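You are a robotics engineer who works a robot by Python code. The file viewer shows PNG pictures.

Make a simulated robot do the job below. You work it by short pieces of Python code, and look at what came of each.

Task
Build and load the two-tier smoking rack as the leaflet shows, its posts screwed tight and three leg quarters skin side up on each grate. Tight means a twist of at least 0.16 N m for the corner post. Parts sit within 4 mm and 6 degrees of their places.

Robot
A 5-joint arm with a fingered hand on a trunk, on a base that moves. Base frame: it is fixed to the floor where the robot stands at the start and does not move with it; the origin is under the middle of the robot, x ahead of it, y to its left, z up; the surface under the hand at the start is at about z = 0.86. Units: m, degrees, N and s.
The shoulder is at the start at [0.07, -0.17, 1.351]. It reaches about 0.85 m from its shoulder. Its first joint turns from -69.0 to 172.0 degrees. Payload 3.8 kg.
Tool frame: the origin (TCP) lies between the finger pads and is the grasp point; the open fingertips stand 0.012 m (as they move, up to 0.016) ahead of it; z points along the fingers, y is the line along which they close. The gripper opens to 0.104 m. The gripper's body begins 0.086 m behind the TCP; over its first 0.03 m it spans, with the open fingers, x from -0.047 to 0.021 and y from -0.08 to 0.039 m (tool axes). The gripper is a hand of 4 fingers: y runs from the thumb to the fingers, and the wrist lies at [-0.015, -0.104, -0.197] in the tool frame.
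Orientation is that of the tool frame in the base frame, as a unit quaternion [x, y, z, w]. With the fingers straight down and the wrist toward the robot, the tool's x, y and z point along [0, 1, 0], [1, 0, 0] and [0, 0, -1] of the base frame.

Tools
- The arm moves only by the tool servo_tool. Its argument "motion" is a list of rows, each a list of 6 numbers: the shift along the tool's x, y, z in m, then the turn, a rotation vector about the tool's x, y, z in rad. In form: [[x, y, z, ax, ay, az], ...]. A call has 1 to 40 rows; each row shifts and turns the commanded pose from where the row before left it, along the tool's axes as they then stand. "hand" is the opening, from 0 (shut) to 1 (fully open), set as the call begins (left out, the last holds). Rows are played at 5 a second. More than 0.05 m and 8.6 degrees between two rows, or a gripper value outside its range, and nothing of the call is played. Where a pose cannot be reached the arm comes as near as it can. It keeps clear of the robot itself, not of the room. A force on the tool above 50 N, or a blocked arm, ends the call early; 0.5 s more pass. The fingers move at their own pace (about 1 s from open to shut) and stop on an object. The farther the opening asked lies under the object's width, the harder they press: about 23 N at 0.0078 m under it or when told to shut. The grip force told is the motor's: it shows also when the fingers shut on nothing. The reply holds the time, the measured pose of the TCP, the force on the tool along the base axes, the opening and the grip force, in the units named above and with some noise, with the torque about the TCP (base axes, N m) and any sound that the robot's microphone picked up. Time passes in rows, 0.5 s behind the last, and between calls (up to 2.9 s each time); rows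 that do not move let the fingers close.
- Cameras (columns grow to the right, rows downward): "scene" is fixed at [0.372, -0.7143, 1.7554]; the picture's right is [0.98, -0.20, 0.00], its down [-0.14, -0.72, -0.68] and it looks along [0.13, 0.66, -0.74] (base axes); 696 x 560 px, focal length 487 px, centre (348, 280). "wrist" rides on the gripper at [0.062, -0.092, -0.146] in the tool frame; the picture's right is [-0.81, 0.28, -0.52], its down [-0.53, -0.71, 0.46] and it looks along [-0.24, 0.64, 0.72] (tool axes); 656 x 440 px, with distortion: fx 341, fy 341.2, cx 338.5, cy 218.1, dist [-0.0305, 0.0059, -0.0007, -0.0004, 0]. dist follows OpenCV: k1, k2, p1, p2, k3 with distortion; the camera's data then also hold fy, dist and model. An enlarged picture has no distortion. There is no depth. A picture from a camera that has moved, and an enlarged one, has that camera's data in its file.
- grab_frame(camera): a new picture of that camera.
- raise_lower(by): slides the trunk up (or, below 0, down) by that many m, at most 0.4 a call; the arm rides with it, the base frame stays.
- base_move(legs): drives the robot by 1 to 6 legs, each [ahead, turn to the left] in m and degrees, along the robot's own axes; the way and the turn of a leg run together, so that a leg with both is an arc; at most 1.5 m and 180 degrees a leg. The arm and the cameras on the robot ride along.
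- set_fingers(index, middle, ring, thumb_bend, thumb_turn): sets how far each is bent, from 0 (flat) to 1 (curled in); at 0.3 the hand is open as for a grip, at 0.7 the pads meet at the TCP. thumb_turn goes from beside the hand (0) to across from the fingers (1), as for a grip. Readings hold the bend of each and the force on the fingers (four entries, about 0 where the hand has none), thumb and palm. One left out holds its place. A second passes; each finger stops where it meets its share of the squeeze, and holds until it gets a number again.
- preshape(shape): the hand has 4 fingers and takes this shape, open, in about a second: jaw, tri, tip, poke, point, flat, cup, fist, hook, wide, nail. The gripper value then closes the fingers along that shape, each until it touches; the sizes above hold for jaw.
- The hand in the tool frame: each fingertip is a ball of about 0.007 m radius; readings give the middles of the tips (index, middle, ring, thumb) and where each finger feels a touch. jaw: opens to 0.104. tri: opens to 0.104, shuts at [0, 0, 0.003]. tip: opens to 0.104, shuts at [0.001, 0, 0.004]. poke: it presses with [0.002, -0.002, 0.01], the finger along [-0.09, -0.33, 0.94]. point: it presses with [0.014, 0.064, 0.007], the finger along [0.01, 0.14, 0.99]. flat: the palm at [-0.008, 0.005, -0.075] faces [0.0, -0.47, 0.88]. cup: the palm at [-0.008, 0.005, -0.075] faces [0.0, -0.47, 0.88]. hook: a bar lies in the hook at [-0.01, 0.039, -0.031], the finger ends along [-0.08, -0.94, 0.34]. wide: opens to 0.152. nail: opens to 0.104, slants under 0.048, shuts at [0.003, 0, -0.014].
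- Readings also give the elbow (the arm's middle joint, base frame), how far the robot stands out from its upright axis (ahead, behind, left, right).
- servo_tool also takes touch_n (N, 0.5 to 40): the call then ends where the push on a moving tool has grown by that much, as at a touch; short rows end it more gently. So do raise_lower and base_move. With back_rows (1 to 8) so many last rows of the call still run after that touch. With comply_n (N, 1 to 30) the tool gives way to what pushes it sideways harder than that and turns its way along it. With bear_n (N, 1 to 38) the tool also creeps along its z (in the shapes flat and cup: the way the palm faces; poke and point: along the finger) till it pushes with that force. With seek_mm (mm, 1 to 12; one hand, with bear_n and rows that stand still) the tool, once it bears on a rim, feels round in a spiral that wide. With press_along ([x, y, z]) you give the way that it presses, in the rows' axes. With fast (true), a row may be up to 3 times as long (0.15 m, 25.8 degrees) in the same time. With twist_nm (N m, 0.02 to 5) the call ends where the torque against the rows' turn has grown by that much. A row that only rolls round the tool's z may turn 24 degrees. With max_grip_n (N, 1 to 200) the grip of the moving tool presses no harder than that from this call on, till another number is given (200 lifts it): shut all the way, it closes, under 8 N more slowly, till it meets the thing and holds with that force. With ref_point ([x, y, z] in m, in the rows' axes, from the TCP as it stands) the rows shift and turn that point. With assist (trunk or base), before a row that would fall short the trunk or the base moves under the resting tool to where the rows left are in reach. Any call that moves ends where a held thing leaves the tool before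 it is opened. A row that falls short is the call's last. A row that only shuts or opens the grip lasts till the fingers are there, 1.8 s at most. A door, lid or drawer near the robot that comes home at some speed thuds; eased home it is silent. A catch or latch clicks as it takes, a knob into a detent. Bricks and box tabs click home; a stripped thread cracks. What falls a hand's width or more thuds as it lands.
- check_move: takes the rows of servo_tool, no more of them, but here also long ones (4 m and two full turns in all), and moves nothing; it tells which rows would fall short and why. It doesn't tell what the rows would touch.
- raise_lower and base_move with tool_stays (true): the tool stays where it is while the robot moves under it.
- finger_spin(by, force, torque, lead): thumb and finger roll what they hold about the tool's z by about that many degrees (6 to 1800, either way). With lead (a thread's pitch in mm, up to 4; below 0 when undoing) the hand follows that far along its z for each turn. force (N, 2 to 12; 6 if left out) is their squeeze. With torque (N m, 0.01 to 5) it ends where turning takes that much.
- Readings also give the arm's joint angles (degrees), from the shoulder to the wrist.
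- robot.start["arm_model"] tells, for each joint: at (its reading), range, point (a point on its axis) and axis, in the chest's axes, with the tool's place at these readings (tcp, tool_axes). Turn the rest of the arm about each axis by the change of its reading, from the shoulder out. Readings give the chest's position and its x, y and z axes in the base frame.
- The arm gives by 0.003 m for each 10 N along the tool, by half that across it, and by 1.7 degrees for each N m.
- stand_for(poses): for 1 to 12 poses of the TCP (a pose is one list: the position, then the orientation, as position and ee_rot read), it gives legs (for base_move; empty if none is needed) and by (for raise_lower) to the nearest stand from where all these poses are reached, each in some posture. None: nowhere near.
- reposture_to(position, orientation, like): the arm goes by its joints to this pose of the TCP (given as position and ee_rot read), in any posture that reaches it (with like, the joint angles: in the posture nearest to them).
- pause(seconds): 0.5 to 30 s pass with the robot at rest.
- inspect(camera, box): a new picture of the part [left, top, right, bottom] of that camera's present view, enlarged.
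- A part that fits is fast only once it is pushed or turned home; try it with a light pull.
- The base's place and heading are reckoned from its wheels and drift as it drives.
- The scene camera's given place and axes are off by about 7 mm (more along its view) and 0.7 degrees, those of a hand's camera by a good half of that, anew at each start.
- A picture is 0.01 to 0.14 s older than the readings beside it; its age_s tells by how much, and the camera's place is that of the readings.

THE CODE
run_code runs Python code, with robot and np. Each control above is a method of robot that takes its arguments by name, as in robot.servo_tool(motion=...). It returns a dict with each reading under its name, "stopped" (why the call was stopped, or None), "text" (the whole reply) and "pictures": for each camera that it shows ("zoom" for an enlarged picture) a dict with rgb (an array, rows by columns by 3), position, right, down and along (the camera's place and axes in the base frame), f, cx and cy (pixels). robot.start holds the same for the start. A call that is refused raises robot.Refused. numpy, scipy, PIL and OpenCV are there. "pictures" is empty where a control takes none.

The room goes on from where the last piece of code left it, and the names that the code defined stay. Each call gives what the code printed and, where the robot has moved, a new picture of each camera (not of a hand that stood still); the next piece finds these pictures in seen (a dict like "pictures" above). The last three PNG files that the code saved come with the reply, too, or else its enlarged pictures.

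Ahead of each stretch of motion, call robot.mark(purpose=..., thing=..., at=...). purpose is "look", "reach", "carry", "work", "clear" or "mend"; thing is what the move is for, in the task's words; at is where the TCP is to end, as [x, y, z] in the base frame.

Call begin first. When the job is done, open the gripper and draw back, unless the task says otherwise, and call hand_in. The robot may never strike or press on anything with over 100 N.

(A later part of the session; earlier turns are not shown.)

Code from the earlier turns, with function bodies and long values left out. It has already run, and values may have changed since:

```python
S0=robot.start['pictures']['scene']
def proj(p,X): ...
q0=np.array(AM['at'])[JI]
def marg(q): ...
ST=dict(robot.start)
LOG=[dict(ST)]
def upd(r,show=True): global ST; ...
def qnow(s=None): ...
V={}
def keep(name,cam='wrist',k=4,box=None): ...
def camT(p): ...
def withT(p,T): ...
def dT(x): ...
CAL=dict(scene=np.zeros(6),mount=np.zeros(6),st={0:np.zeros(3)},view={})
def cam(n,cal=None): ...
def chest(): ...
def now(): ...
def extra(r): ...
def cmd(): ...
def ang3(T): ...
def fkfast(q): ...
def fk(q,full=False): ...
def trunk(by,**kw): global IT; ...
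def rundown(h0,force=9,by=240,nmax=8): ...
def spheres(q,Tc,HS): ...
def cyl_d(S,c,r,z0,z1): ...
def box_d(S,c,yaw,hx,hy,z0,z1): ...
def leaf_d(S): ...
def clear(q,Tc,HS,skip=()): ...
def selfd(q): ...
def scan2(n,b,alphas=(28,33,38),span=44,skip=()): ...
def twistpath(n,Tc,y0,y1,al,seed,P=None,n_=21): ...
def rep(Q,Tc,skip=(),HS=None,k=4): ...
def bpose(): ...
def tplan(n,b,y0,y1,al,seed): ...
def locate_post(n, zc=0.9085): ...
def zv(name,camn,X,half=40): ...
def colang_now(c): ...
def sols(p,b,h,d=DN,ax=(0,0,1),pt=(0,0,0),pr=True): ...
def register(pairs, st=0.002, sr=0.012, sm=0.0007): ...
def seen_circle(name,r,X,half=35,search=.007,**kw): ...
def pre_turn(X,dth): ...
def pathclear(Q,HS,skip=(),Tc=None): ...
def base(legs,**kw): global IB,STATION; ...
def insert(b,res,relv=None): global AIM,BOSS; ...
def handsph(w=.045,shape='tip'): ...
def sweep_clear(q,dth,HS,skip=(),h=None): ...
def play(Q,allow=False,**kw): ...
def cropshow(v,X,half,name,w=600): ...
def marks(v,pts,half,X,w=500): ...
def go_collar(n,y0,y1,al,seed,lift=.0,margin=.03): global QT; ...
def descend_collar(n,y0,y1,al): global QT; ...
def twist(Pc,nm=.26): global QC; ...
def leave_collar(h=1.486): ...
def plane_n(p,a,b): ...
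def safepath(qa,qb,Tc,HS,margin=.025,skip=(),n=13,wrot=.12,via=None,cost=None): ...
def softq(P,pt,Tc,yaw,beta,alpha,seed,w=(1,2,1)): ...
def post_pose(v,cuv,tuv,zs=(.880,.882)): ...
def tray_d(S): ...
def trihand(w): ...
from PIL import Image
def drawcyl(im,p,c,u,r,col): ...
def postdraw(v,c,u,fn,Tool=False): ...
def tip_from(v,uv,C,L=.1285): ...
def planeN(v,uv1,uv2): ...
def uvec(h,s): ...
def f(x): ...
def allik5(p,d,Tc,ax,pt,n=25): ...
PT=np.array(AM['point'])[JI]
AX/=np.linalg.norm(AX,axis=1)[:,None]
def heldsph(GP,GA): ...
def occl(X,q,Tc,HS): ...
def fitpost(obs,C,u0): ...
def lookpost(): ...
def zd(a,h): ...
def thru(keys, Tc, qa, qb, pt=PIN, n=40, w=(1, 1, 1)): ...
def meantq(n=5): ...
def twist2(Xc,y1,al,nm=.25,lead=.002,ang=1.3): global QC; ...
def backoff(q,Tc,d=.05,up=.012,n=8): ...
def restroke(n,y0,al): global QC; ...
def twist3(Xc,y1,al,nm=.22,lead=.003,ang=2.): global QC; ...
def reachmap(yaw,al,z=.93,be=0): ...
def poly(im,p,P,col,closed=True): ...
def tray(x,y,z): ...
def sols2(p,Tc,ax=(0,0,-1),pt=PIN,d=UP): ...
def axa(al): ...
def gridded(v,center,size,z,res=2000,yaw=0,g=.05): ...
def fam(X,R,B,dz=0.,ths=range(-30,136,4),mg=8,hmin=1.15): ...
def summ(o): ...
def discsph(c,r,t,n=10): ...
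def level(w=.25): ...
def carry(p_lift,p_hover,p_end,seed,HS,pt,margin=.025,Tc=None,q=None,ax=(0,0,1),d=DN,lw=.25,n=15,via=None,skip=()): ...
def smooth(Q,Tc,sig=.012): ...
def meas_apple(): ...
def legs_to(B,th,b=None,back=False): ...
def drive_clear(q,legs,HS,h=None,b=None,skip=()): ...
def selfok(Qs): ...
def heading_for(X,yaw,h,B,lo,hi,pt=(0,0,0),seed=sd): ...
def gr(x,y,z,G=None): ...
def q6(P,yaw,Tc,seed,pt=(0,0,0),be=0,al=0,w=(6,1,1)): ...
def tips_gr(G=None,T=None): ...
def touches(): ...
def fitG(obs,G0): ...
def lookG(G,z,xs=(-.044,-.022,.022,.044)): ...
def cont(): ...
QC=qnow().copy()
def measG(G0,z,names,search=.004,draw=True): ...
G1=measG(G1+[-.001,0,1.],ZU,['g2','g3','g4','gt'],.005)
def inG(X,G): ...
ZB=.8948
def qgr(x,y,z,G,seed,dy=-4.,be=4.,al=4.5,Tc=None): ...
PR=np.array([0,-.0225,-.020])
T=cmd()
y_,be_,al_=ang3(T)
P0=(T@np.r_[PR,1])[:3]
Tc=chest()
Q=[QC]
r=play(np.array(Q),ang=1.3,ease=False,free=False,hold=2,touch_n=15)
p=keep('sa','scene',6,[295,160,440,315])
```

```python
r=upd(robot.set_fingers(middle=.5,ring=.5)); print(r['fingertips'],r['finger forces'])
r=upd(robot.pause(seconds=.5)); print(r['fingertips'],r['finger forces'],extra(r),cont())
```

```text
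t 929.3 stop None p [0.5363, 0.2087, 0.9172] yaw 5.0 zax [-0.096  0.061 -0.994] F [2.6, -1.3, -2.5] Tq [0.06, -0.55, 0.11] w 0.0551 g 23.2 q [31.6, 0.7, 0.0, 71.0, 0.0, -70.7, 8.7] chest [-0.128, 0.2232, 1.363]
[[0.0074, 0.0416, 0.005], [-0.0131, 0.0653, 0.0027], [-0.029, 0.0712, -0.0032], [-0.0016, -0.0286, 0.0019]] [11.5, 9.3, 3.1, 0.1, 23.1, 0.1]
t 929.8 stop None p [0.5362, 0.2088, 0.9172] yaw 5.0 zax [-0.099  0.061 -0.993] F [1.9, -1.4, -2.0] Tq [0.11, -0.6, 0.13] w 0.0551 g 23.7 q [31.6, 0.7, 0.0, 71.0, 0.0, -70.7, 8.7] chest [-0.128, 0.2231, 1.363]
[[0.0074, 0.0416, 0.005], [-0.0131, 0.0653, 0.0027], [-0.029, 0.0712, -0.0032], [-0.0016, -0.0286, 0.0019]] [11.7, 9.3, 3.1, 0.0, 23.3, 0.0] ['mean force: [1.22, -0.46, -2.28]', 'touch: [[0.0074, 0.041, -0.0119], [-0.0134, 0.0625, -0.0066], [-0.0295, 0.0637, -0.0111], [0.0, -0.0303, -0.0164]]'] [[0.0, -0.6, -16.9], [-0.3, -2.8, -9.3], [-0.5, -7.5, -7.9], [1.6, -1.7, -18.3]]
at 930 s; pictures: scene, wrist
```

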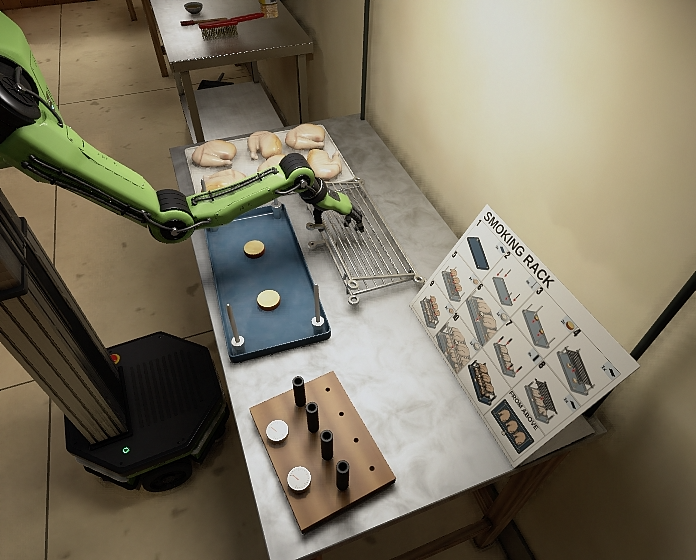

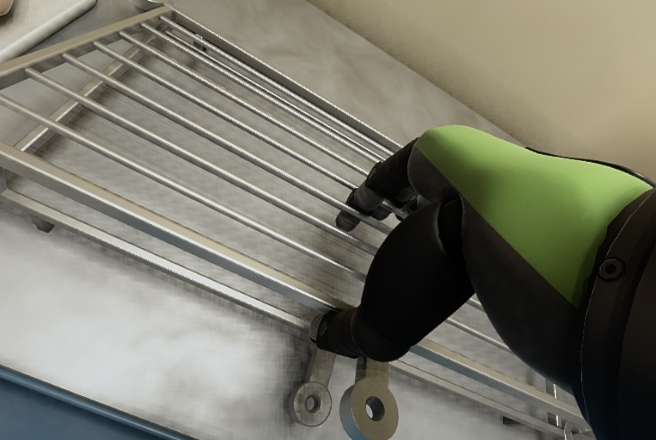

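```python
import inspect as _i
print(ST['text'])
print(now().round(4), QC, qnow(), bpose())
p=keep('sNow','scene',1); w=keep('wNow','wrist',1)
zv('s11','scene',np.array([.58,.21,.9]),120)
Image.fromarray(np.clip(V['s11']['rgb'],0,255).astype(np.uint8)).resize((1392,1120),Image.BICUBIC).save('a.png')
Image.fromarray(np.clip(w['rgb'],0,255).astype(np.uint8)).resize((1312,880),Image.BICUBIC).save('b.png')
Image.fromarray(np.clip(p['rgb'],0,255).astype(np.uint8)).resize((1392,1120),Image.BICUBIC).save('c.png')
```

```text
clock: 929.8
position: [0.5362, 0.2088, 0.9172]
ee_rot: [0.676, 0.735, -0.011, -0.057]
force: [1.9, -1.4, -2.0]
mean force: [1.22, -0.46, -2.28]
wrist_torque: [0.11, -0.6, 0.13]
width: 0.0551
grasp_force: 23.7
shape: fingers
bend: [0.43, 0.26, 0.22, 0.58, 1.0]
finger forces: [11.7, 9.3, 3.1, 0.0, 23.3, 0.0]
fingertips: [[0.0074, 0.0416, 0.005], [-0.0131, 0.0653, 0.0027], [-0.029, 0.0712, -0.0032], [-0.0016, -0.0286, 0.0019]]
touch: [[0.0074, 0.041, -0.0119], [-0.0134, 0.0625, -0.0066], [-0.0295, 0.0637, -0.0111], [0.0, -0.0303, -0.0164]]
joint angles: [31.6, 0.7, 0.0, 71.0, 0.0, -70.7, 8.7]
elbow: [0.1763, 0.1115, 1.0869]
trunk travel left (down, up): [-0.817, 0.123]
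robot x, y, heading: [-0.1299, 0.2261, 12.5]
stands out: [0.725, 0.272, 0.309, 0.309]
chest position: [-0.128, 0.2231, 1.363]
chest axes: [[0.9768, 0.2143, -0.0005], [-0.2143, 0.9768, 0.0004], [0.0006, -0.0003, 1.0]]
[[-0.0862  0.9914 -0.0981  0.5278]
 [ 0.9938  0.0924  0.0612  0.214 ]
 [ 0.0697 -0.0922 -0.9933  0.9178]
 [ 0.      0.      0.      1.    ]] [ 32.1491   0.8308  69.7557 -70.7175   8.8751] [ 31.6   0.7  71.  -70.7   8.7] (np.float64(-0.13621575332137428), np.float64(0.22554529552504277), np.float64(12.71650120490657))
at 930 s; pictures: a.png, b.png, c.png
```

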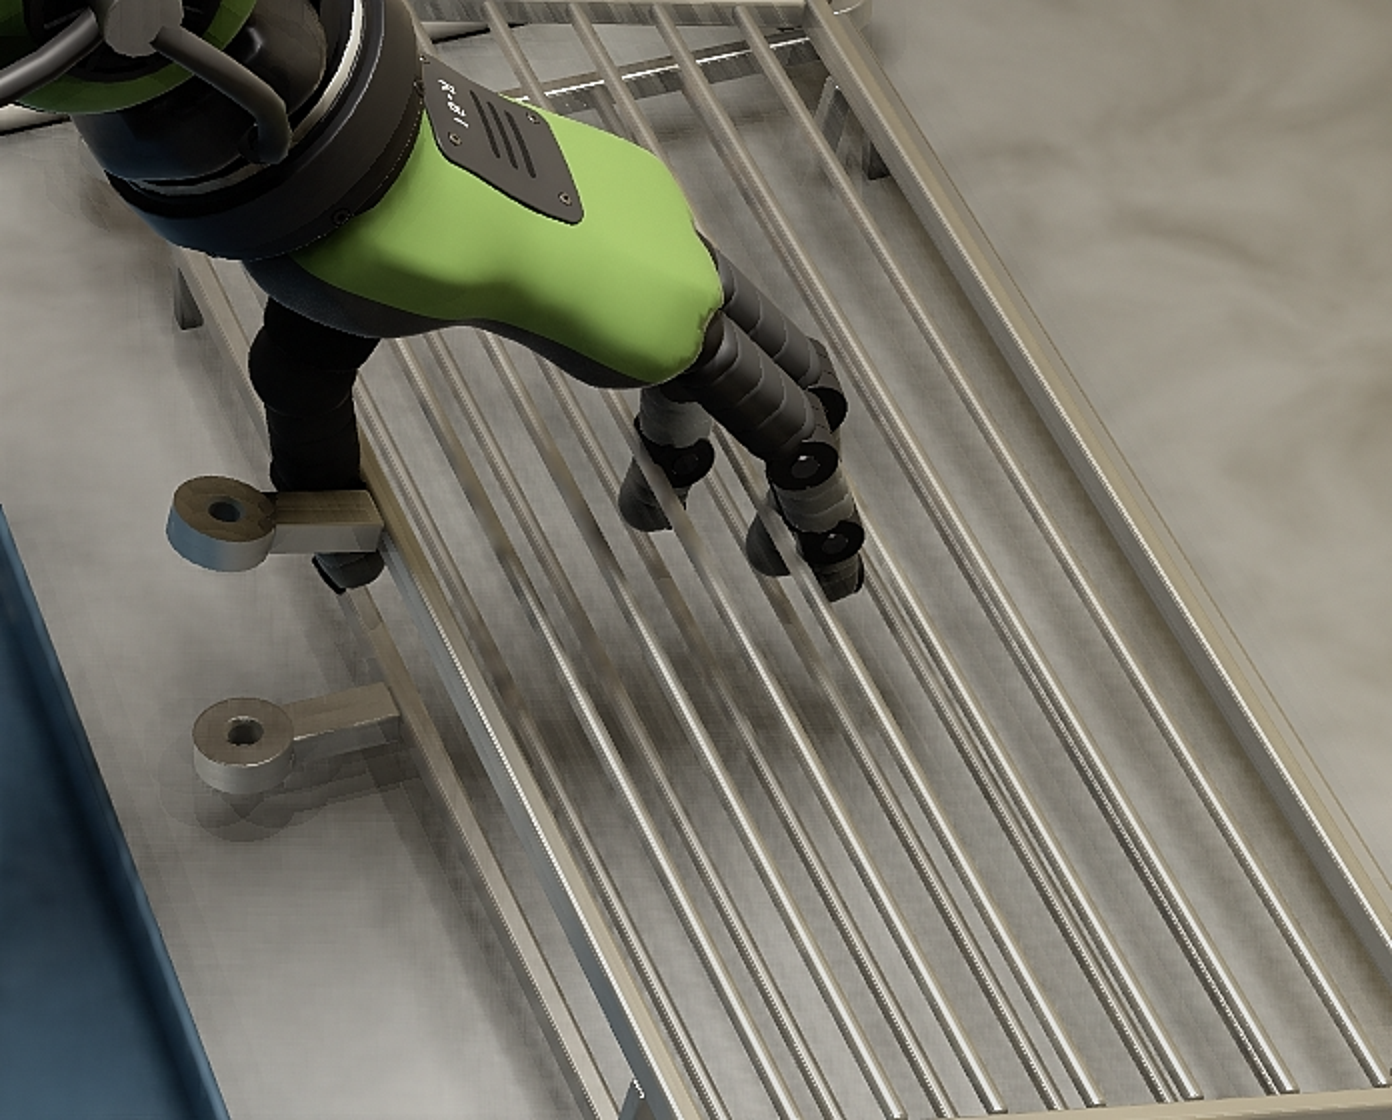

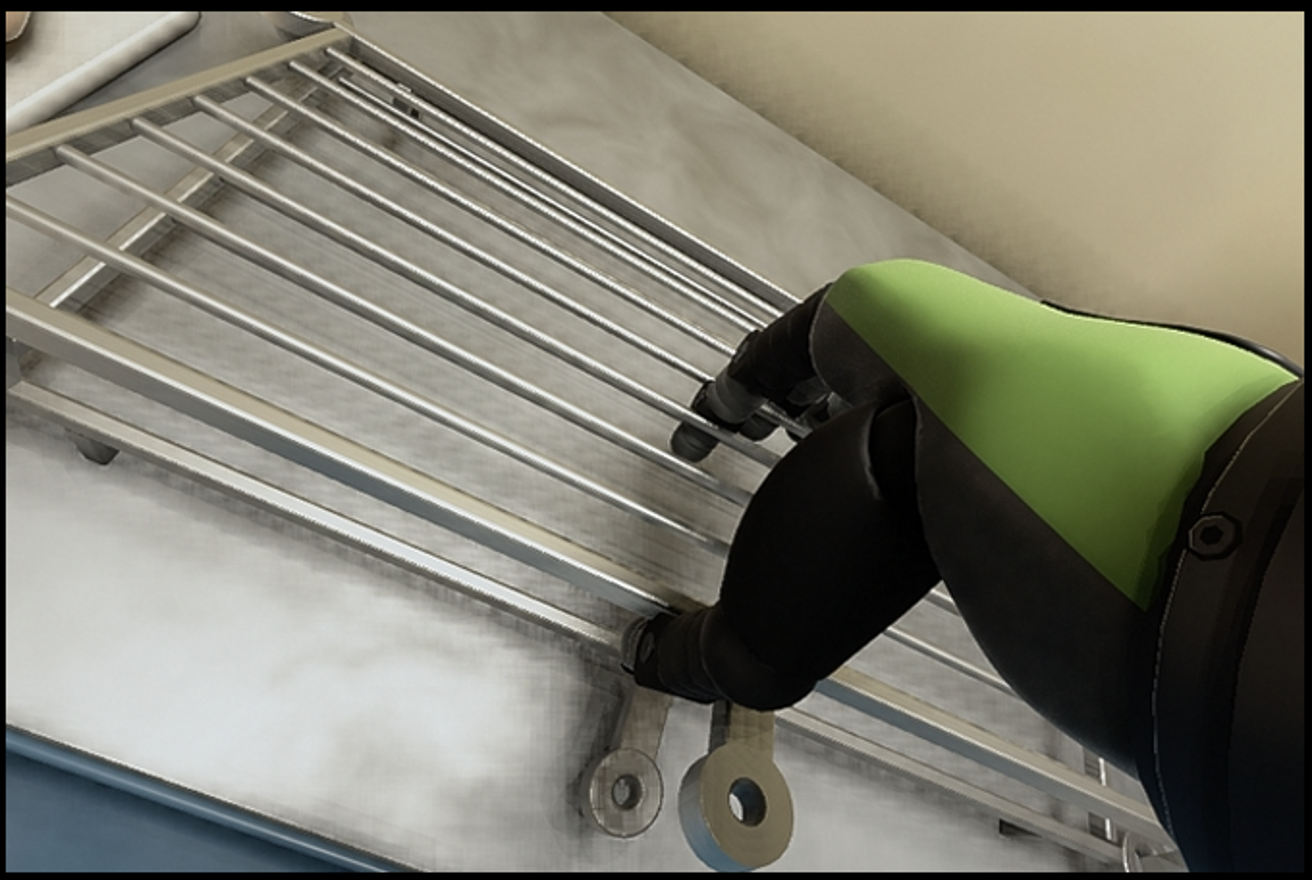

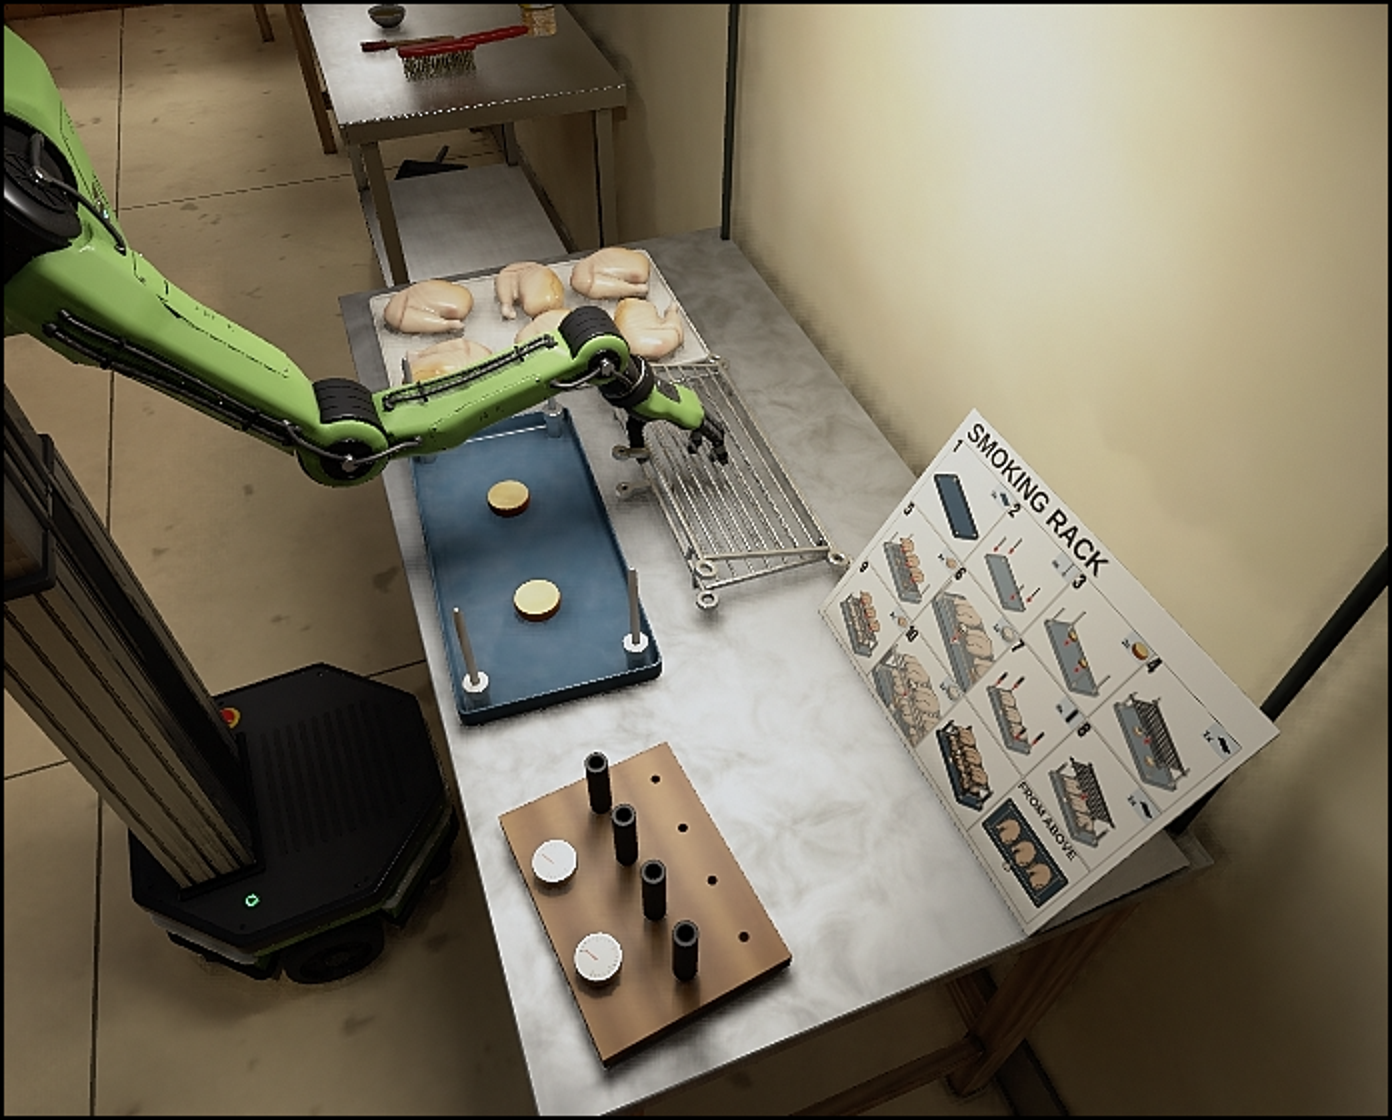

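```python
Tc=chest(); T0=cmd(); print(ang3(T0),ang3(now()),PR)
P0=T0[:3,:3]@np.array(PR)+T0[:3,3]
y0,b0,a0=ang3(T0)
Q=[QC]
for be in np.linspace(b0,b0+6,7)[1:]:
    Q.append(q6(P0,y0,Tc,Q[-1],PR,be,a0))
Q=np.array(Q); T1=Tc@fk(Q[-1]); print(Q[-1],ang3(T1),T1[:3,3])
for be in (5,10,15,20):
    q=q6(P0,y0,Tc,Q[-1],PR,be,a0); print(be,q.round(1),np.round(ang3(Tc@fk(q)),1),marg(q))
robot.mark(purpose='carry',thing='grate',at=T1[:3,3].tolist())
r=play(Q,step=.004,ang=1.2,hold=2,free=False)
print(ST['finger forces'],ST['bend'],cont(),ST['mean force'],ST['wrist_torque'])
zv('s11','scene',np.array([.58,.21,.9]),120)
Image.fromarray(np.clip(V['s11']['rgb'],0,255).astype(np.uint8)).resize((1392,1120),Image.BICUBIC).save('a.png')
```

```text
(np.float64(5.082560006646662), np.float64(-5.994245093086409), np.float64(3.911686626775199)) (np.float64(10.890599869350856), np.float64(-10.889329139559827), np.float64(8.462783678031016)) [ 0.     -0.0225 -0.02  ]
[-83.6838  33.086   -2.8573  25.2895  53.5754] (np.float64(-76.75985664753848), np.float64(-46.73926325128593), np.float64(-85.35251511229104)) [0.4946 0.1925 0.9194]
5 [-83.7  33.1  -2.9  25.3  53.6] [-76.8 -46.7 -85.4] -17.691643913434888
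10 [-83.7  33.1  -2.9  25.3  53.6] [-76.7 -46.7 -85.4] -17.697745205317943
15 [-83.7  33.1  -2.9  25.3  53.6] [-76.7 -46.7 -85.4] -17.70451037864133
20 [-83.7  33.1  -2.9  25.3  53.6] [-76.7 -46.7 -85.4] -17.71126210788907
Traceback (most recent call last):
  File "code215", line 11, in <module>
    r=play(Q,step=.004,ang=1.2,hold=2,free=False)
  File "code74", line 4, in play
    r=_play(Q,**kw)
  File "code38", line 12, in play
    Tc=chest(); Qr=resample(Q,Tc,step,ang,ease=ease); m=min(marg(q) for q in Qr); assert m>0,('limit',m)
                                                                                         ^^^
AssertionError: ('limit', np.float64(-17.683772073850378))
at 930 s; pictures: none, as the robot has not moved
```

```python
import types,builtins
def used(f):
    out=set()
    def rec(c):
        import dis
        for ins in dis.get_instructions(c):
            if ins.opname in('LOAD_GLOBAL','STORE_GLOBAL'): out.add(ins.argval)
        for k in c.co_consts:
            if isinstance(k,types.CodeType): rec(k)
    rec(f.__code__); return out
U={}
for n_,f_ in list(globals().items()):
    if isinstance(f_,types.FunctionType) and f_.__code__.co_filename.startswith('code'):
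        for u_ in used(f_):
            if u_ in globals() and not isinstance(globals()[u_],(types.FunctionType,types.ModuleType,type)): U.setdefault(u_,[]).append(n_)
for k_ in sorted(U): print(k_,U[k_][:6])
print(robot.start['arm_model'])
```

```text
AIM ['insert', 'square']
AX ['_fk']
At ['ik']
BOSS ['insert', 'hgt']
CAL ['getst', 'toolW', 'cam', 'ba', 'tcam', 'base']
CONS ['ba']
DIFF ['zv']
DN ['zd', 'heading_for']
ENV ['clear', 'safepath']
EXTRA ['ba']
FT ['ftres']
GC ['gr', 'tips_gr']
GM ['fitG', 'measG']
GRID ['leafobs']
GY ['gr', 'tips_gr']
HS45 ['scan2', 'rep', 'go_collar']
IB ['chest', 'base']
IT ['chest', 'trunk']
JI ['qnow']
K2 ['fkfast']
KK ['fkfast']
L1 ['ik_res', 'ik']
L2 ['ik_res', 'ik']
LF ['leaf_d']
LM ['ba', 'circ', 'colz', 'fetch_post', 'rod_check', 'measure_held']
LOG ['upd', 'chest', 'base', 'trunk']
LP ['leafH']
MOUNT0 ['toolW', 'cam', 'ftres', 'tcam', 'zv', '_zv']
NLp ['lookpost']
OBS ['addobs', 'ba']
PIN ['twistq', 'scan', 'scan2', 'tplan', 'go_collar', 'descend_collar']
PM ['qgr']
POSTS ['scan2', 'twistpath', 'tplan', 'locate_post', 'ENVNL']
PT ['fkfast', '_fk']
QC ['line', 'cmd', '_play', 'go_collar', 'descend_collar', 'twist']
QT ['go_collar', 'descend_collar', 'twist']
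RAD ['rad']
REF ['match']
RNG ['ik', 'marg', 'jpath', 'optpath', 'safepath', 'softq']
S0 ['mosaic', 'big', 'leafH', 'sc_', '_zv']
SC ['occl']
SEEDS ['sols2']
SG6 ['ik']
SH ['ik_res']
ST ['upd', 'toolT', 'chT', 'qnow', 'keep', 'insert']
STATION ['keep', 'chest', 'zv', 'base', '_zv', 'register']
STD ['grip', 'extra']
T0 ['fkfast', '_fk']
TC ['tray_d', 'tray']
TILES ['circ', 'tiles', 'colz', 'rod_in_tool', 'colpos', 'colang_now']
TY ['tray_d', 'tray']
V ['keep', 'toolW', 'cam', 'addobs', 'ba', 'leafH']
W0 ['_zv']
Wt ['ik']
ZT ['tray_d']
a1 ['ik_res', 'ik']
a2 ['ik']
c3 ['leafH']
ca ['meas_apple']
cs ['leafH']
n1 ['f']
n2 ['f']
o1 ['f']
o2 ['f']
q0 ['fkfast', '_fk']
rng ['allik5']
robot ['zoom', 'grip', 'spin', 'fetch_post', 'base', 'trunk']
xs ['reachmap']
ys ['reachmap']
{'at': [-53.01, 139.91, 0.0, 115.29, 0.0, -25.3, 139.9], 'range': [[-66.0, 170.0], [-23.0, 147.0], [0.0, 0.0], [2.0, 144.0], [0.0, 0.0], [-115.0, 115.0], [-172.0, 172.0]], 'point': [[0.0699, -0.1001, 0.0001], [0.0699, -0.1693, 0.0001], [0.1322, -0.2349, 0.047], [0.2952, -0.3879, 0.1328], [0.3449, -0.3802, 0.0517], [0.3994, -0.3272, -0.1255], [0.4325, -0.3273, -0.1694]], 'axis': [[0.0, -1.0, 0.0002], [-0.6018, 0.0002, 0.7987], [0.0, 0.0, 0.0], [0.5144, 0.7651, 0.3874], [0.0, 0.0, 0.0], [0.5144, 0.7651, 0.3874], [0.6018, -0.0003, -0.7986]], 'slides': [False, False, False, False, False, False, False], 'tcp': [0.5039, -0.3123, -0.3227], 'tool_axes': [[0.0, 1.0, -0.0003], [1.0, 0.0, 0.0], [0.0, -0.0003, -1.0]]}
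at 930 s; pictures: none, as the robot has not moved
```

```python
print(q0,PT,AX)
am=robot.start['arm_model']
Tbad=T0.copy()
# recover exactly: Tbad = chest()@fk(QC) with the old reference
T0=np.eye(4); Mq=fkfast(QC); 
T0=np.linalg.inv(Mq)@np.linalg.inv(chest())@Tbad
print(T0.round(5)); print(now().round(4), ang3(now()))
```

```text
[-53.01 139.91 115.29 -25.3  139.9 ] [[ 0.0699 -0.1001  0.0001]
 [ 0.0699 -0.1693  0.0001]
 [ 0.2952 -0.3879  0.1328]
 [ 0.3994 -0.3272 -0.1255]
 [ 0.4325 -0.3273 -0.1694]] [[ 0.     -1.      0.0002]
 [-0.6018  0.0002  0.7987]
 [ 0.5144  0.7651  0.3874]
 [ 0.5144  0.7651  0.3874]
 [ 0.6018 -0.0003 -0.7986]]
[[-0.      1.     -0.      0.5039]
 [ 1.     -0.     -0.0003 -0.3123]
 [-0.0003  0.     -1.     -0.3227]
 [ 0.      0.      0.      1.    ]]
[[-0.0862  0.9914 -0.0981  0.5278]
 [ 0.9938  0.0924  0.0612  0.214 ]
 [ 0.0697 -0.0922 -0.9933  0.9178]
 [ 0.      0.      0.      1.    ]] (np.float64(5.325384062682161), np.float64(-5.291389723089821), np.float64(4.015433210029681))
at 930 s; pictures: none, as the robot has not moved
```

```python
import copy
PROT={k_:copy.deepcopy(globals()[k_]) for k_ in ['T0','q0','PT','AX','KK','K2','RNG','JI','MOUNT0','S0','W0','TC','TY','DN','SH','L1','L2','a1','a2','At','Wt','SEEDS','STD','PM','PIN']}
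def guard():
    for k_,v_ in PROT.items():
        if isinstance(v_,dict): continue
        try: same=np.array_equal(np.array(globals()[k_]),np.array(v_))
        except Exception: same=True
        if not same: print('RESTORED',k_); globals()[k_]=copy.deepcopy(v_)
def tippath(dbe,dP=(0,0,0),dyaw=0,dal=0,n=7,piv=None):
    piv=PR if piv is None else piv
    Tc=chest(); Ta=cmd(); Pa=Ta[:3,:3]@np.array(piv)+Ta[:3,3]; ya,ba_,aa=ang3(Ta); Q=[QC]
    for s in np.linspace(0,1,n)[1:]: Q.append(q6(Pa+s*np.array(dP),ya+s*dyaw,Tc,Q[-1],piv,ba_+s*dbe,aa+s*dal))
    Tb=Tc@fk(Q[-1]); print('end q',Q[-1].round(1),'ang',np.round(ang3(Tb),1),'tcp',Tb[:3,3],'marg',round(marg(Q[-1]),1)); return np.array(Q)
def gstate(): print('   ff',ST['finger forces'],'bend',ST['bend'],'cont',cont(),'F',ST['mean force'],'Tq',ST['wrist_torque'],'ang',np.round(ang3(now()),1))
def shot(X=(.58,.21,.9),name='a.png'):
    zv('s11','scene',np.array(X),120); Image.fromarray(np.clip(V['s11']['rgb'],0,255).astype(np.uint8)).resize((1392,1120),Image.BICUBIC).save(name)
for d_ in (11,16,21,26): tippath(d_)
Q=tippath(6)
robot.mark(purpose='carry',thing='grate',at=(chest()@fk(Q[-1]))[:3,3].tolist())
r=play(Q,step=.004,ang=1.2,hold=2,free=False)
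gstate(); shot()
```

```text
end q [ 25.5   0.9  77.6 -61.1   9.1] ang [5.1 4.8 5.3] tcp [0.5324 0.2135 0.9195] marg 23.9
end q [ 22.8   0.9  80.1 -55.8   9.1] ang [5.1 9.8 5.9] tcp [0.5338 0.2138 0.9216] marg 23.9
end q [ 20.2   0.9  82.  -50.1   9.1] ang [ 5.1 14.7  6.5] tcp [0.535  0.2142 0.9239] marg 23.9
end q [ 17.8   1.   83.2 -43.9   9. ] ang [ 5.2 19.7  7. ] tcp [0.5361 0.2144 0.9263] marg 24.0
end q [ 28.4   0.9  74.5 -65.8   9. ] ang [ 5.1 -0.1  4.7] tcp [0.5308 0.2131 0.9175] marg 23.9
t 932.3 stop None p [0.5373, 0.2076, 0.9179] yaw 5.0 zax [-0.019  0.077 -0.997] F [-0.5, 0.9, -7.3] Tq [0.02, 0.41, 0.09] w 0.0544 g 24.5 q [28.5, 0.8, 0.0, 75.0, 0.0, -66.9, 8.9] chest [-0.1269, 0.2234, 1.3618]
   rows 8 now [0.5288 0.2134 0.9195] err [-0.6  1.9  2.  -9.4  1.6  1.5] ['mean force: [-0.08, 0.18, -7.85]', 'touch: [[0.0072, 0.0408, -0.0056], [-0.0139, 0.0613, -0.0024], [-0.0276, 0.063, -0.0045], [-0.0001, -0.0308, -0.0172]]']
   ff [10.4, 11.1, 3.7, 0.0, 24.8, 0.1] bend [0.43, 0.27, 0.24, 0.56, 1.0] cont [[0.9, -1.0, -9.8], [0.0, -4.4, -6.6], [0.6, -4.9, -2.5], [0.0, -3.8, -19.7]] F [-0.08, 0.18, -7.85] Tq [0.02, 0.41, 0.09] ang [ 5.2 -0.6  4.6]
at 932 s; pictures: scene, wrist, a.png
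```

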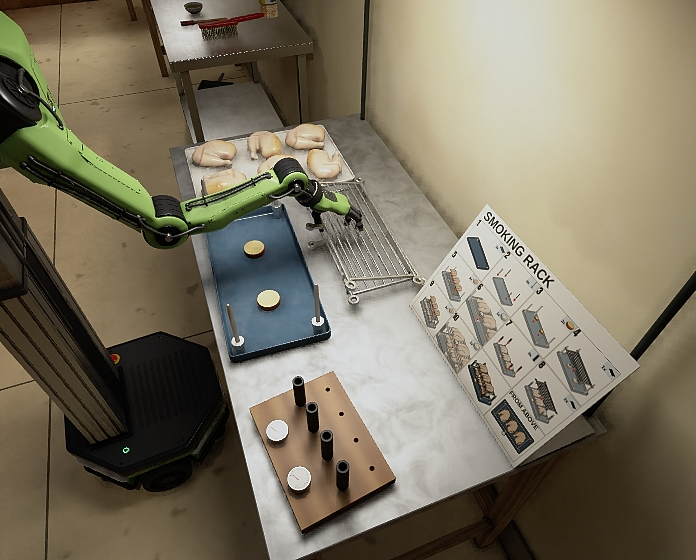

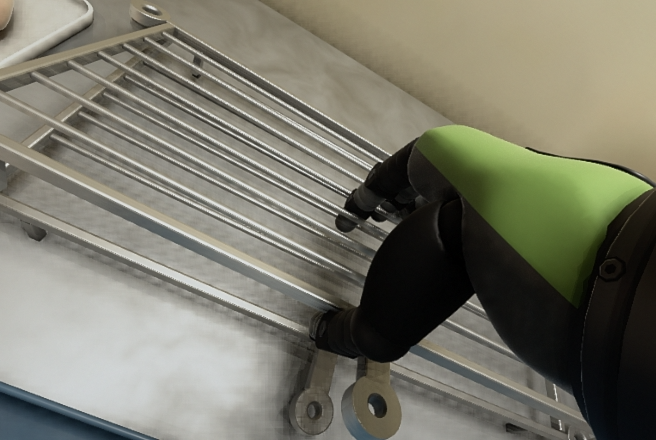

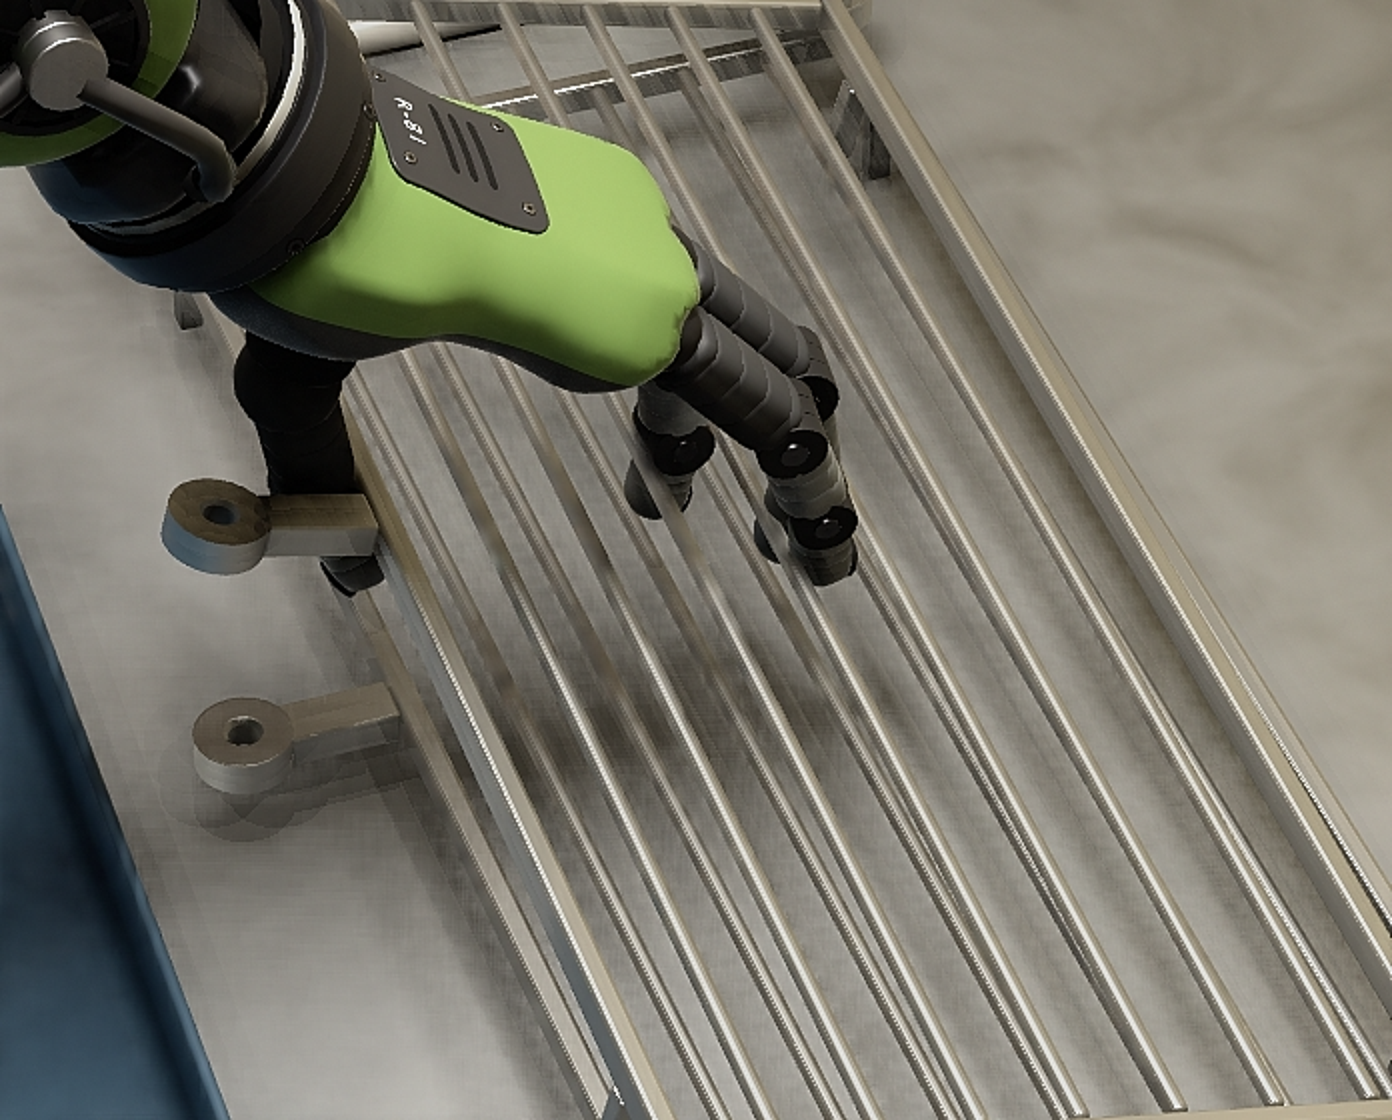

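```python
guard()
Q=tippath(5)
robot.mark(purpose='carry',thing='grate',at=(chest()@fk(Q[-1]))[:3,3].tolist())
r=play(Q,step=.004,ang=1.2,hold=2,free=False)
gstate(); shot()
```

```text
end q [ 25.5   0.9  77.6 -61.1   9.1] ang [5.1 4.8 5.3] tcp [0.5324 0.2135 0.9193] marg 23.9
t 933.9 stop None p [0.54, 0.2066, 0.9231] yaw 4.8 zax [ 0.102  0.096 -0.99 ] F [-0.8, 2.6, -1.1] Tq [-0.07, -0.64, 0.06] w 0.0545 g 21.2 q [24.7, 1.1, 0.0, 79.3, 0.0, -60.4, 9.0] chest [-0.1276, 0.2238, 1.3623]
   rows 8 now [0.533  0.2113 0.9243] err [ 1.8 -1.   5.1 26.5  1.4  3.1] ['mean force: [-1.19, 1.93, -2.34]', 'touch: [[0.0063, 0.0397, 0.0011], [-0.0136, 0.0612, 0.0076], [-0.0259, 0.058, 0.0048], [-0.0002, -0.0294, -0.017]]']
   ff [12.2, 7.1, 1.7, 0.0, 20.4, 0.1] bend [0.41, 0.28, 0.3, 0.53, 1.0] cont [[-0.6, -4.7, -3.1], [0.9, -1.9, 4.1], [0.7, -2.1, 4.4], [-0.9, -4.1, -17.8]] F [-1.19, 1.93, -2.34] Tq [-0.07, -0.64, 0.06] ang [5.1 6.3 5.2]
at 934 s; pictures: scene, wrist, a.png
```

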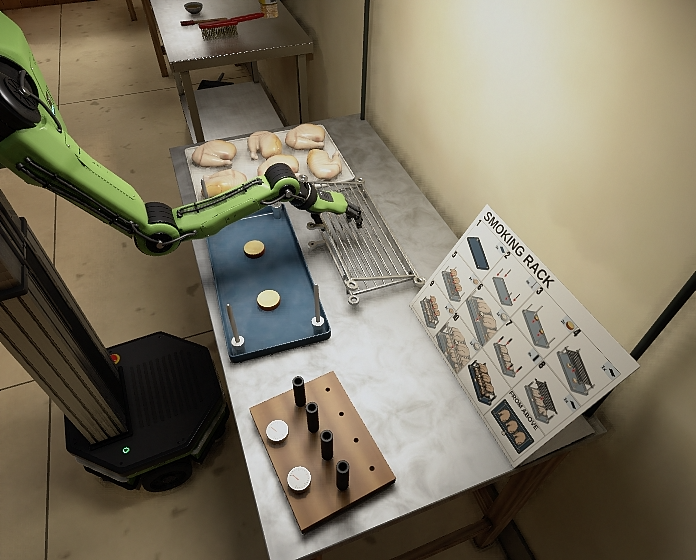

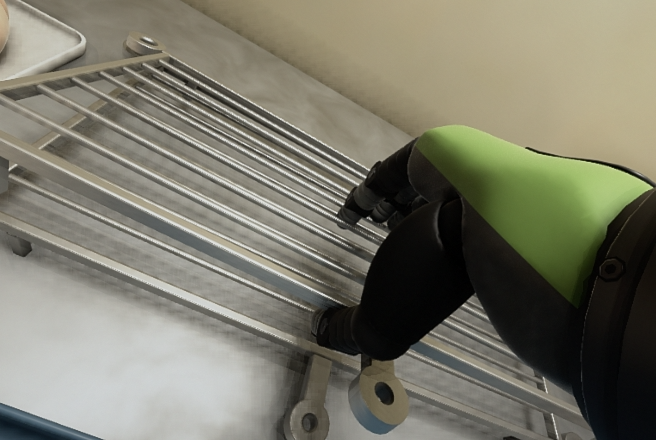

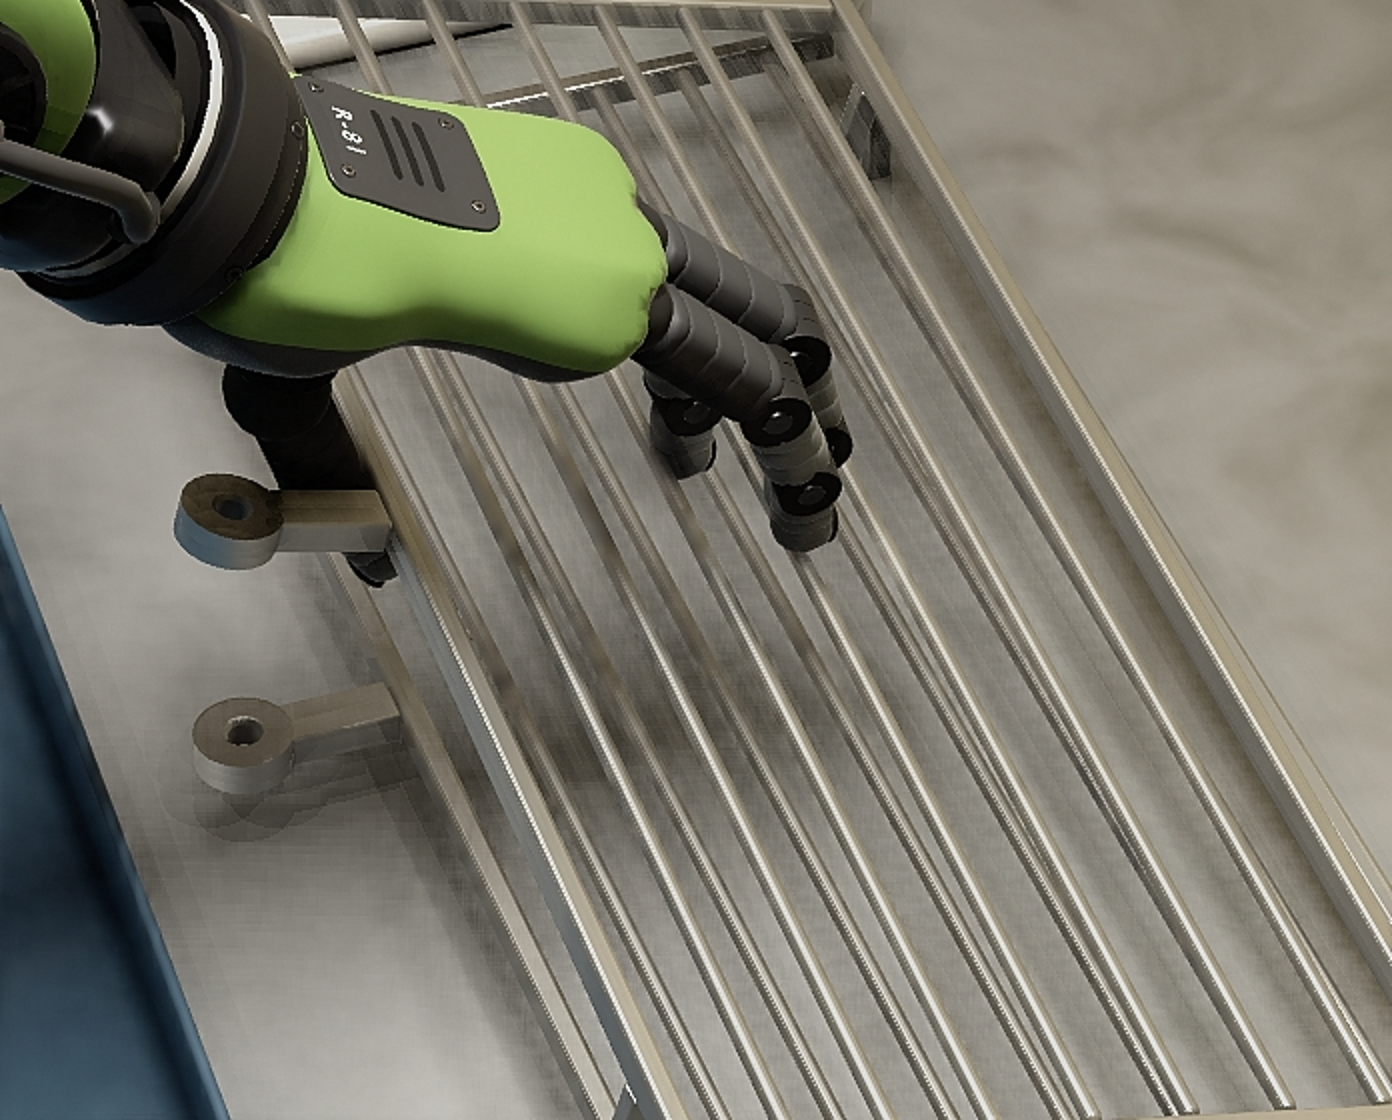

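```python
pc=cam('s11')
def intool(pc,uv,T,xpl):
    o=np.array(pc['position']); d=np.array(pc['along'])+np.array(pc['right'])*(uv[0]-pc['cx'])/pc['f']+np.array(pc['down'])*(uv[1]-pc['cy'])/pc['f']
    Ti=np.linalg.inv(T); o=Ti[:3,:3]@o+Ti[:3,3]; d=Ti[:3,:3]@d; return o+d*(xpl-o[0])/d[0]
for nm,st_,pts in [('A',LOG[-3],dict(rP=(806,464),rD=(838,542),iD=(688,460))),('B',LOG[-2],dict(rP=(798,455),rD=(830,525),iD=(686,452))),('C',LOG[-1],dict(rP=(778,420),rD=(815,495),iD=(695,413)))]:
    Tt=chest()@fk(qnow(st_)); print(nm,st_['clock'],st_['fingertips'],st_['bend'])
    for k_,uv in pts.items():
        x_=st_['fingertips'][2 if k_[0]=='r' else 0][0]-.008
        print('   ',k_,(intool(pc,(np.array(uv)-.5)/2,Tt,x_)*1e3).round(1))
    print('    tips px',[(proj(pc,(Tt@np.r_[t,1])[:3])[0]*2+.5).round(0).tolist() for t in st_['fingertips']])
# unloaded finger data
rows_=[]
for s_ in LOG:
    if 'finger forces' in s_ and max(s_['finger forces'])<.5: rows_.append((s_['shape'],tuple(s_['bend']),tuple(map(tuple,s_['fingertips']))))
seen_=set()
for r_ in rows_:
    key=(r_[0],tuple(np.round(np.array(r_[1])/.03)))
    if key in seen_: continue
    seen_.add(key); print(r_[0],r_[1],(np.array(r_[2])*1e3).round(0).astype(int).tolist())
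Xf=(now()@np.array([0,.03,-.02,1]))[:3]
u_,v_=proj(withT(S0,camT(S0)@dT(CAL['scene'])),Xf)[0]
z_=robot.inspect(camera='scene',box=[int(u_-35),int(v_-28),int(u_+35),int(v_+28)])['pictures']['zoom']
Image.fromarray(np.clip((z_['rgb']/255.)**.5*255,0,255).astype(np.uint8)).resize((1392,1120),Image.BICUBIC).save('a.png')
z_=robot.inspect(camera='wrist',box=[280,120,490,380])['pictures']['zoom']
im_=Image.fromarray(np.clip((z_['rgb']/255.)**.5*255,0,255).astype(np.uint8)); im_.resize((im_.width*2,im_.height*2),Image.BICUBIC).save('b.png')
```

```text
A 929.8 [[0.0074, 0.0416, 0.005], [-0.0131, 0.0653, 0.0027], [-0.029, 0.0712, -0.0032], [-0.0016, -0.0286, 0.0019]] [0.43, 0.26, 0.22, 0.58, 1.0]
    rP [-37.   59.3 -43.8]
    rD [-37.   70.1 -19.3]
    iD [ -0.6  48.1 -12.1]
    tips px [[640.0, 495.0], [771.0, 540.0], [821.0, 569.0], [341.0, 550.0]]
B 932.3 [[0.0063, 0.0418, 0.0042], [-0.0139, 0.0657, 0.0042], [-0.0282, 0.0679, -0.002], [-0.0001, -0.027, 0.0025]] [0.43, 0.27, 0.24, 0.56, 1.0]
    rP [-36.2  59.6 -40.3]
    rD [-36.2  68.3 -17.3]
    iD [ -1.7  46.9 -10.5]
    tips px [[650.0, 478.0], [782.0, 524.0], [812.0, 549.0], [352.0, 548.0]]
C 933.9 [[0.0069, 0.0444, 0.0042], [-0.0145, 0.0631, 0.0035], [-0.0266, 0.0601, 0.0004], [0.0007, -0.0253, 0.0008]] [0.41, 0.28, 0.3, 0.53, 1.0]
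    rP [-34.6  55.5 -41.1]
    rD [-34.6  62.3 -15.3]
    iD [ -1.1  45.9 -12.7]
    tips px [[683.0, 442.0], [794.0, 487.0], [797.0, 521.0], [380.0, 536.0]]
jaw (0.3, 0.3, 0.3, 0.3, 0.97) [[6, 58, 3], [-11, 59, 5], [-27, 59, 0], [0, -59, 2]]
tip (0.31, 0.92, 0.92, 0.3, 0.97) [[1, 59, 3], [-9, -3, -45], [-26, -8, -51], [0, -59, 2]]
tip (0.52, 0.93, 0.95, 0.53, 1.0) [[0, 30, 4], [-9, -4, -47], [-25, -8, -55], [-1, -31, 3]]
tip (0.58, 0.93, 0.95, 0.59, 1.0) [[0, 22, 4], [-9, -4, -47], [-25, -8, -55], [0, -24, 4]]
tip (0.65, 0.96, 0.97, 0.67, 1.0) [[6, 13, 4], [-8, -3, -50], [-25, -5, -59], [-5, -13, 3]]
tip (0.64, 0.96, 0.98, 0.64, 1.0) [[1, 13, 4], [-8, -3, -52], [-26, -5, -59], [0, -14, 3]]
tip (0.64, 0.95, 0.97, 0.62, 1.0) [[1, 13, 4], [-8, -3, -52], [-26, -5, -59], [0, -15, 2]]
tip (0.62, 0.93, 0.95, 0.62, 1.0) [[0, 16, 4], [-9, -5, -47], [-25, -6, -56], [0, -18, 3]]
tip (0.6, 0.93, 0.95, 0.6, 1.0) [[0, 18, 4], [-10, -3, -47], [-24, -7, -56], [-1, -21, 3]]
tip (0.58, 0.93, 0.95, 0.58, 1.0) [[0, 22, 3], [-9, -4, -47], [-25, -7, -56], [0, -24, 3]]
tip (0.64, 0.94, 0.96, 0.61, 1.0) [[1, 15, 4], [-9, -4, -48], [-25, -7, -56], [0, -16, 2]]
tip (0.64, 0.96, 0.97, 0.65, 1.0) [[1, 14, 4], [-9, -3, -50], [-25, -6, -59], [1, -14, 3]]
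tip (0.65, 0.95, 0.97, 0.68, 1.0) [[6, 13, 4], [-8, -3, -51], [-25, -6, -59], [-5, -13, 3]]
tip (0.63, 0.96, 0.98, 0.65, 1.0) [[2, 14, 3], [-9, -3, -52], [-25, -6, -59], [1, -13, 4]]
tip (0.65, 0.96, 0.98, 0.67, 1.0) [[6, 13, 4], [-8, -4, -51], [-26, -6, -61], [-6, -13, 3]]
tip (0.51, 0.93, 0.95, 0.51, 1.0) [[0, 31, 4], [-9, -4, -47], [-24, -7, -55], [0, -31, 4]]
tip (0.65, 0.96, 0.98, 0.64, 1.0) [[4, 14, 2], [-8, -2, -52], [-26, -6, -59], [-2, -13, 2]]
tip (0.65, 0.96, 0.97, 0.64, 1.0) [[1, 13, 4], [-8, -3, -50], [-25, -7, -59], [1, -15, 2]]
tip (0.64, 0.93, 0.96, 0.66, 1.0) [[5, 13, 5], [-9, -2, -48], [-24, -6, -57], [-5, -14, 3]]
tip (0.65, 0.94, 0.96, 0.66, 1.0) [[3, 14, 4], [-9, -2, -48], [-24, -6, -57], [-4, -13, 3]]
tip (0.68, 0.93, 0.95, 0.7, 1.0) [[1, 6, 6], [-9, -3, -48], [-26, -7, -57], [0, -7, 3]]
tip (0.7, 1.0, 1.0, 0.7, 1.0) [[3, 4, 4], [-9, -2, -59], [-25, -4, -66], [0, -4, 3]]
tri (0.32, 0.36, 0.95, 0.32, 1.0) [[8, 55, 4], [-9, 51, 5], [-24, -7, -55], [0, -59, 2]]
tri (0.55, 0.57, 0.95, 0.59, 1.0) [[9, 25, 4], [-9, 24, 4], [-24, -7, -55], [0, -24, 3]]
tri (0.61, 0.6, 0.95, 0.59, 1.0) [[9, 20, 5], [-9, 20, 4], [-24, -7, -55], [0, -20, 3]]
tri (0.7, 0.71, 0.95, 0.69, 1.0) [[10, 4, 4], [-9, 3, 2], [-26, -6, -55], [1, -9, 2]]
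tri (0.62, 0.62, 0.95, 0.63, 1.0) [[9, 17, 4], [-9, 17, 5], [-26, -8, -56], [0, -17, 2]]
tip (0.32, 0.92, 0.95, 0.33, 0.97) [[0, 56, 3], [-9, -2, -45], [-26, -8, -56], [0, -59, 2]]
tip (0.53, 0.93, 0.95, 0.52, 1.0) [[0, 29, 5], [-10, -5, -48], [-26, -8, -56], [0, -29, 3]]
tip (0.56, 0.93, 0.95, 0.55, 1.0) [[0, 24, 4], [-9, -4, -46], [-25, -7, -56], [0, -26, 3]]
tip (0.63, 0.95, 0.98, 0.68, 1.0) [[4, 14, 5], [-8, -3, -51], [-25, -6, -59], [-3, -13, 4]]
tip (0.54, 0.93, 0.95, 0.54, 1.0) [[-1, 28, 4], [-8, -4, -48], [-26, -7, -56], [-1, -28, 3]]
tri (0.31, 0.35, 0.95, 0.34, 0.97) [[7, 56, 4], [-9, 53, 5], [-25, -7, -56], [2, -59, 2]]
tri (0.43, 0.43, 0.95, 0.41, 0.99) [[9, 42, 4], [-9, 42, 4], [-25, -7, -55], [0, -43, 4]]
tri (0.44, 0.44, 0.96, 0.42, 0.99) [[9, 41, 4], [-10, 43, 3], [-25, -8, -56], [1, -42, 3]]
tri (0.32, 0.33, 0.95, 0.33, 0.97) [[10, 55, 4], [-9, 55, 4], [-25, -7, -56], [0, -56, 3]]
fingers (0.33, 0.23, 0.95, 0.55, 0.97) [[7, 54, 4], [-10, 71, 0], [-25, -7, -56], [3, -41, 3]]
fingers (0.33, 0.21, 0.95, 0.57, 0.97) [[7, 54, 4], [-11, 74, 1], [-25, -7, -56], [3, -41, 3]]
fingers (0.35, 0.2, 0.95, 0.57, 0.97) [[6, 49, 6], [-12, 76, 0], [-25, -7, -56], [3, -41, 3]]
wide (0.16, 0.16, 0.2, 0.0, 1.0) [[7, 81, -12], [-12, 83, -12], [-29, 75, -12], [-1, -82, -13]]
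wide (0.26, 0.25, 0.24, 0.03, 0.98) [[6, 67, -2], [-11, 68, -1], [-28, 69, -6], [0, -67, -3]]
fingers (0.25, 0.25, 0.24, 0.33, 0.97) [[7, 68, -2], [-11, 68, -1], [-28, 69, -6], [2, -49, 3]]
fingers (0.25, 0.25, 0.24, 0.38, 0.97) [[7, 68, -2], [-11, 68, -1], [-28, 69, -6], [3, -41, 4]]
fingers (0.25, 0.25, 0.24, 0.43, 0.97) [[7, 68, -2], [-11, 68, -1], [-28, 69, -6], [3, -40, 4]]
fingers (0.42, 0.39, 0.38, 0.5, 0.98) [[7, 43, 4], [-11, 46, 5], [-28, 49, 0], [4, -30, 3]]
wide (0.51, 0.51, 0.51, 0.51, 1.0) [[5, 32, 4], [-11, 32, 4], [-28, 33, 0], [0, -33, 3]]
wide (0.64, 0.65, 0.62, 0.68, 1.0) [[6, 16, 4], [-11, 14, 4], [-27, 18, 0], [0, -11, 3]]
wide (0.72, 0.71, 0.71, 0.7, 1.0) [[10, 1, 2], [-11, 3, 3], [-27, 4, 0], [1, 6, 0]]
wide (0.31, 0.32, 0.32, 0.34, 0.97) [[6, 57, 3], [-11, 57, 4], [-27, 58, 0], [0, -58, 2]]
at 934 s; pictures: a.png, b.png
```

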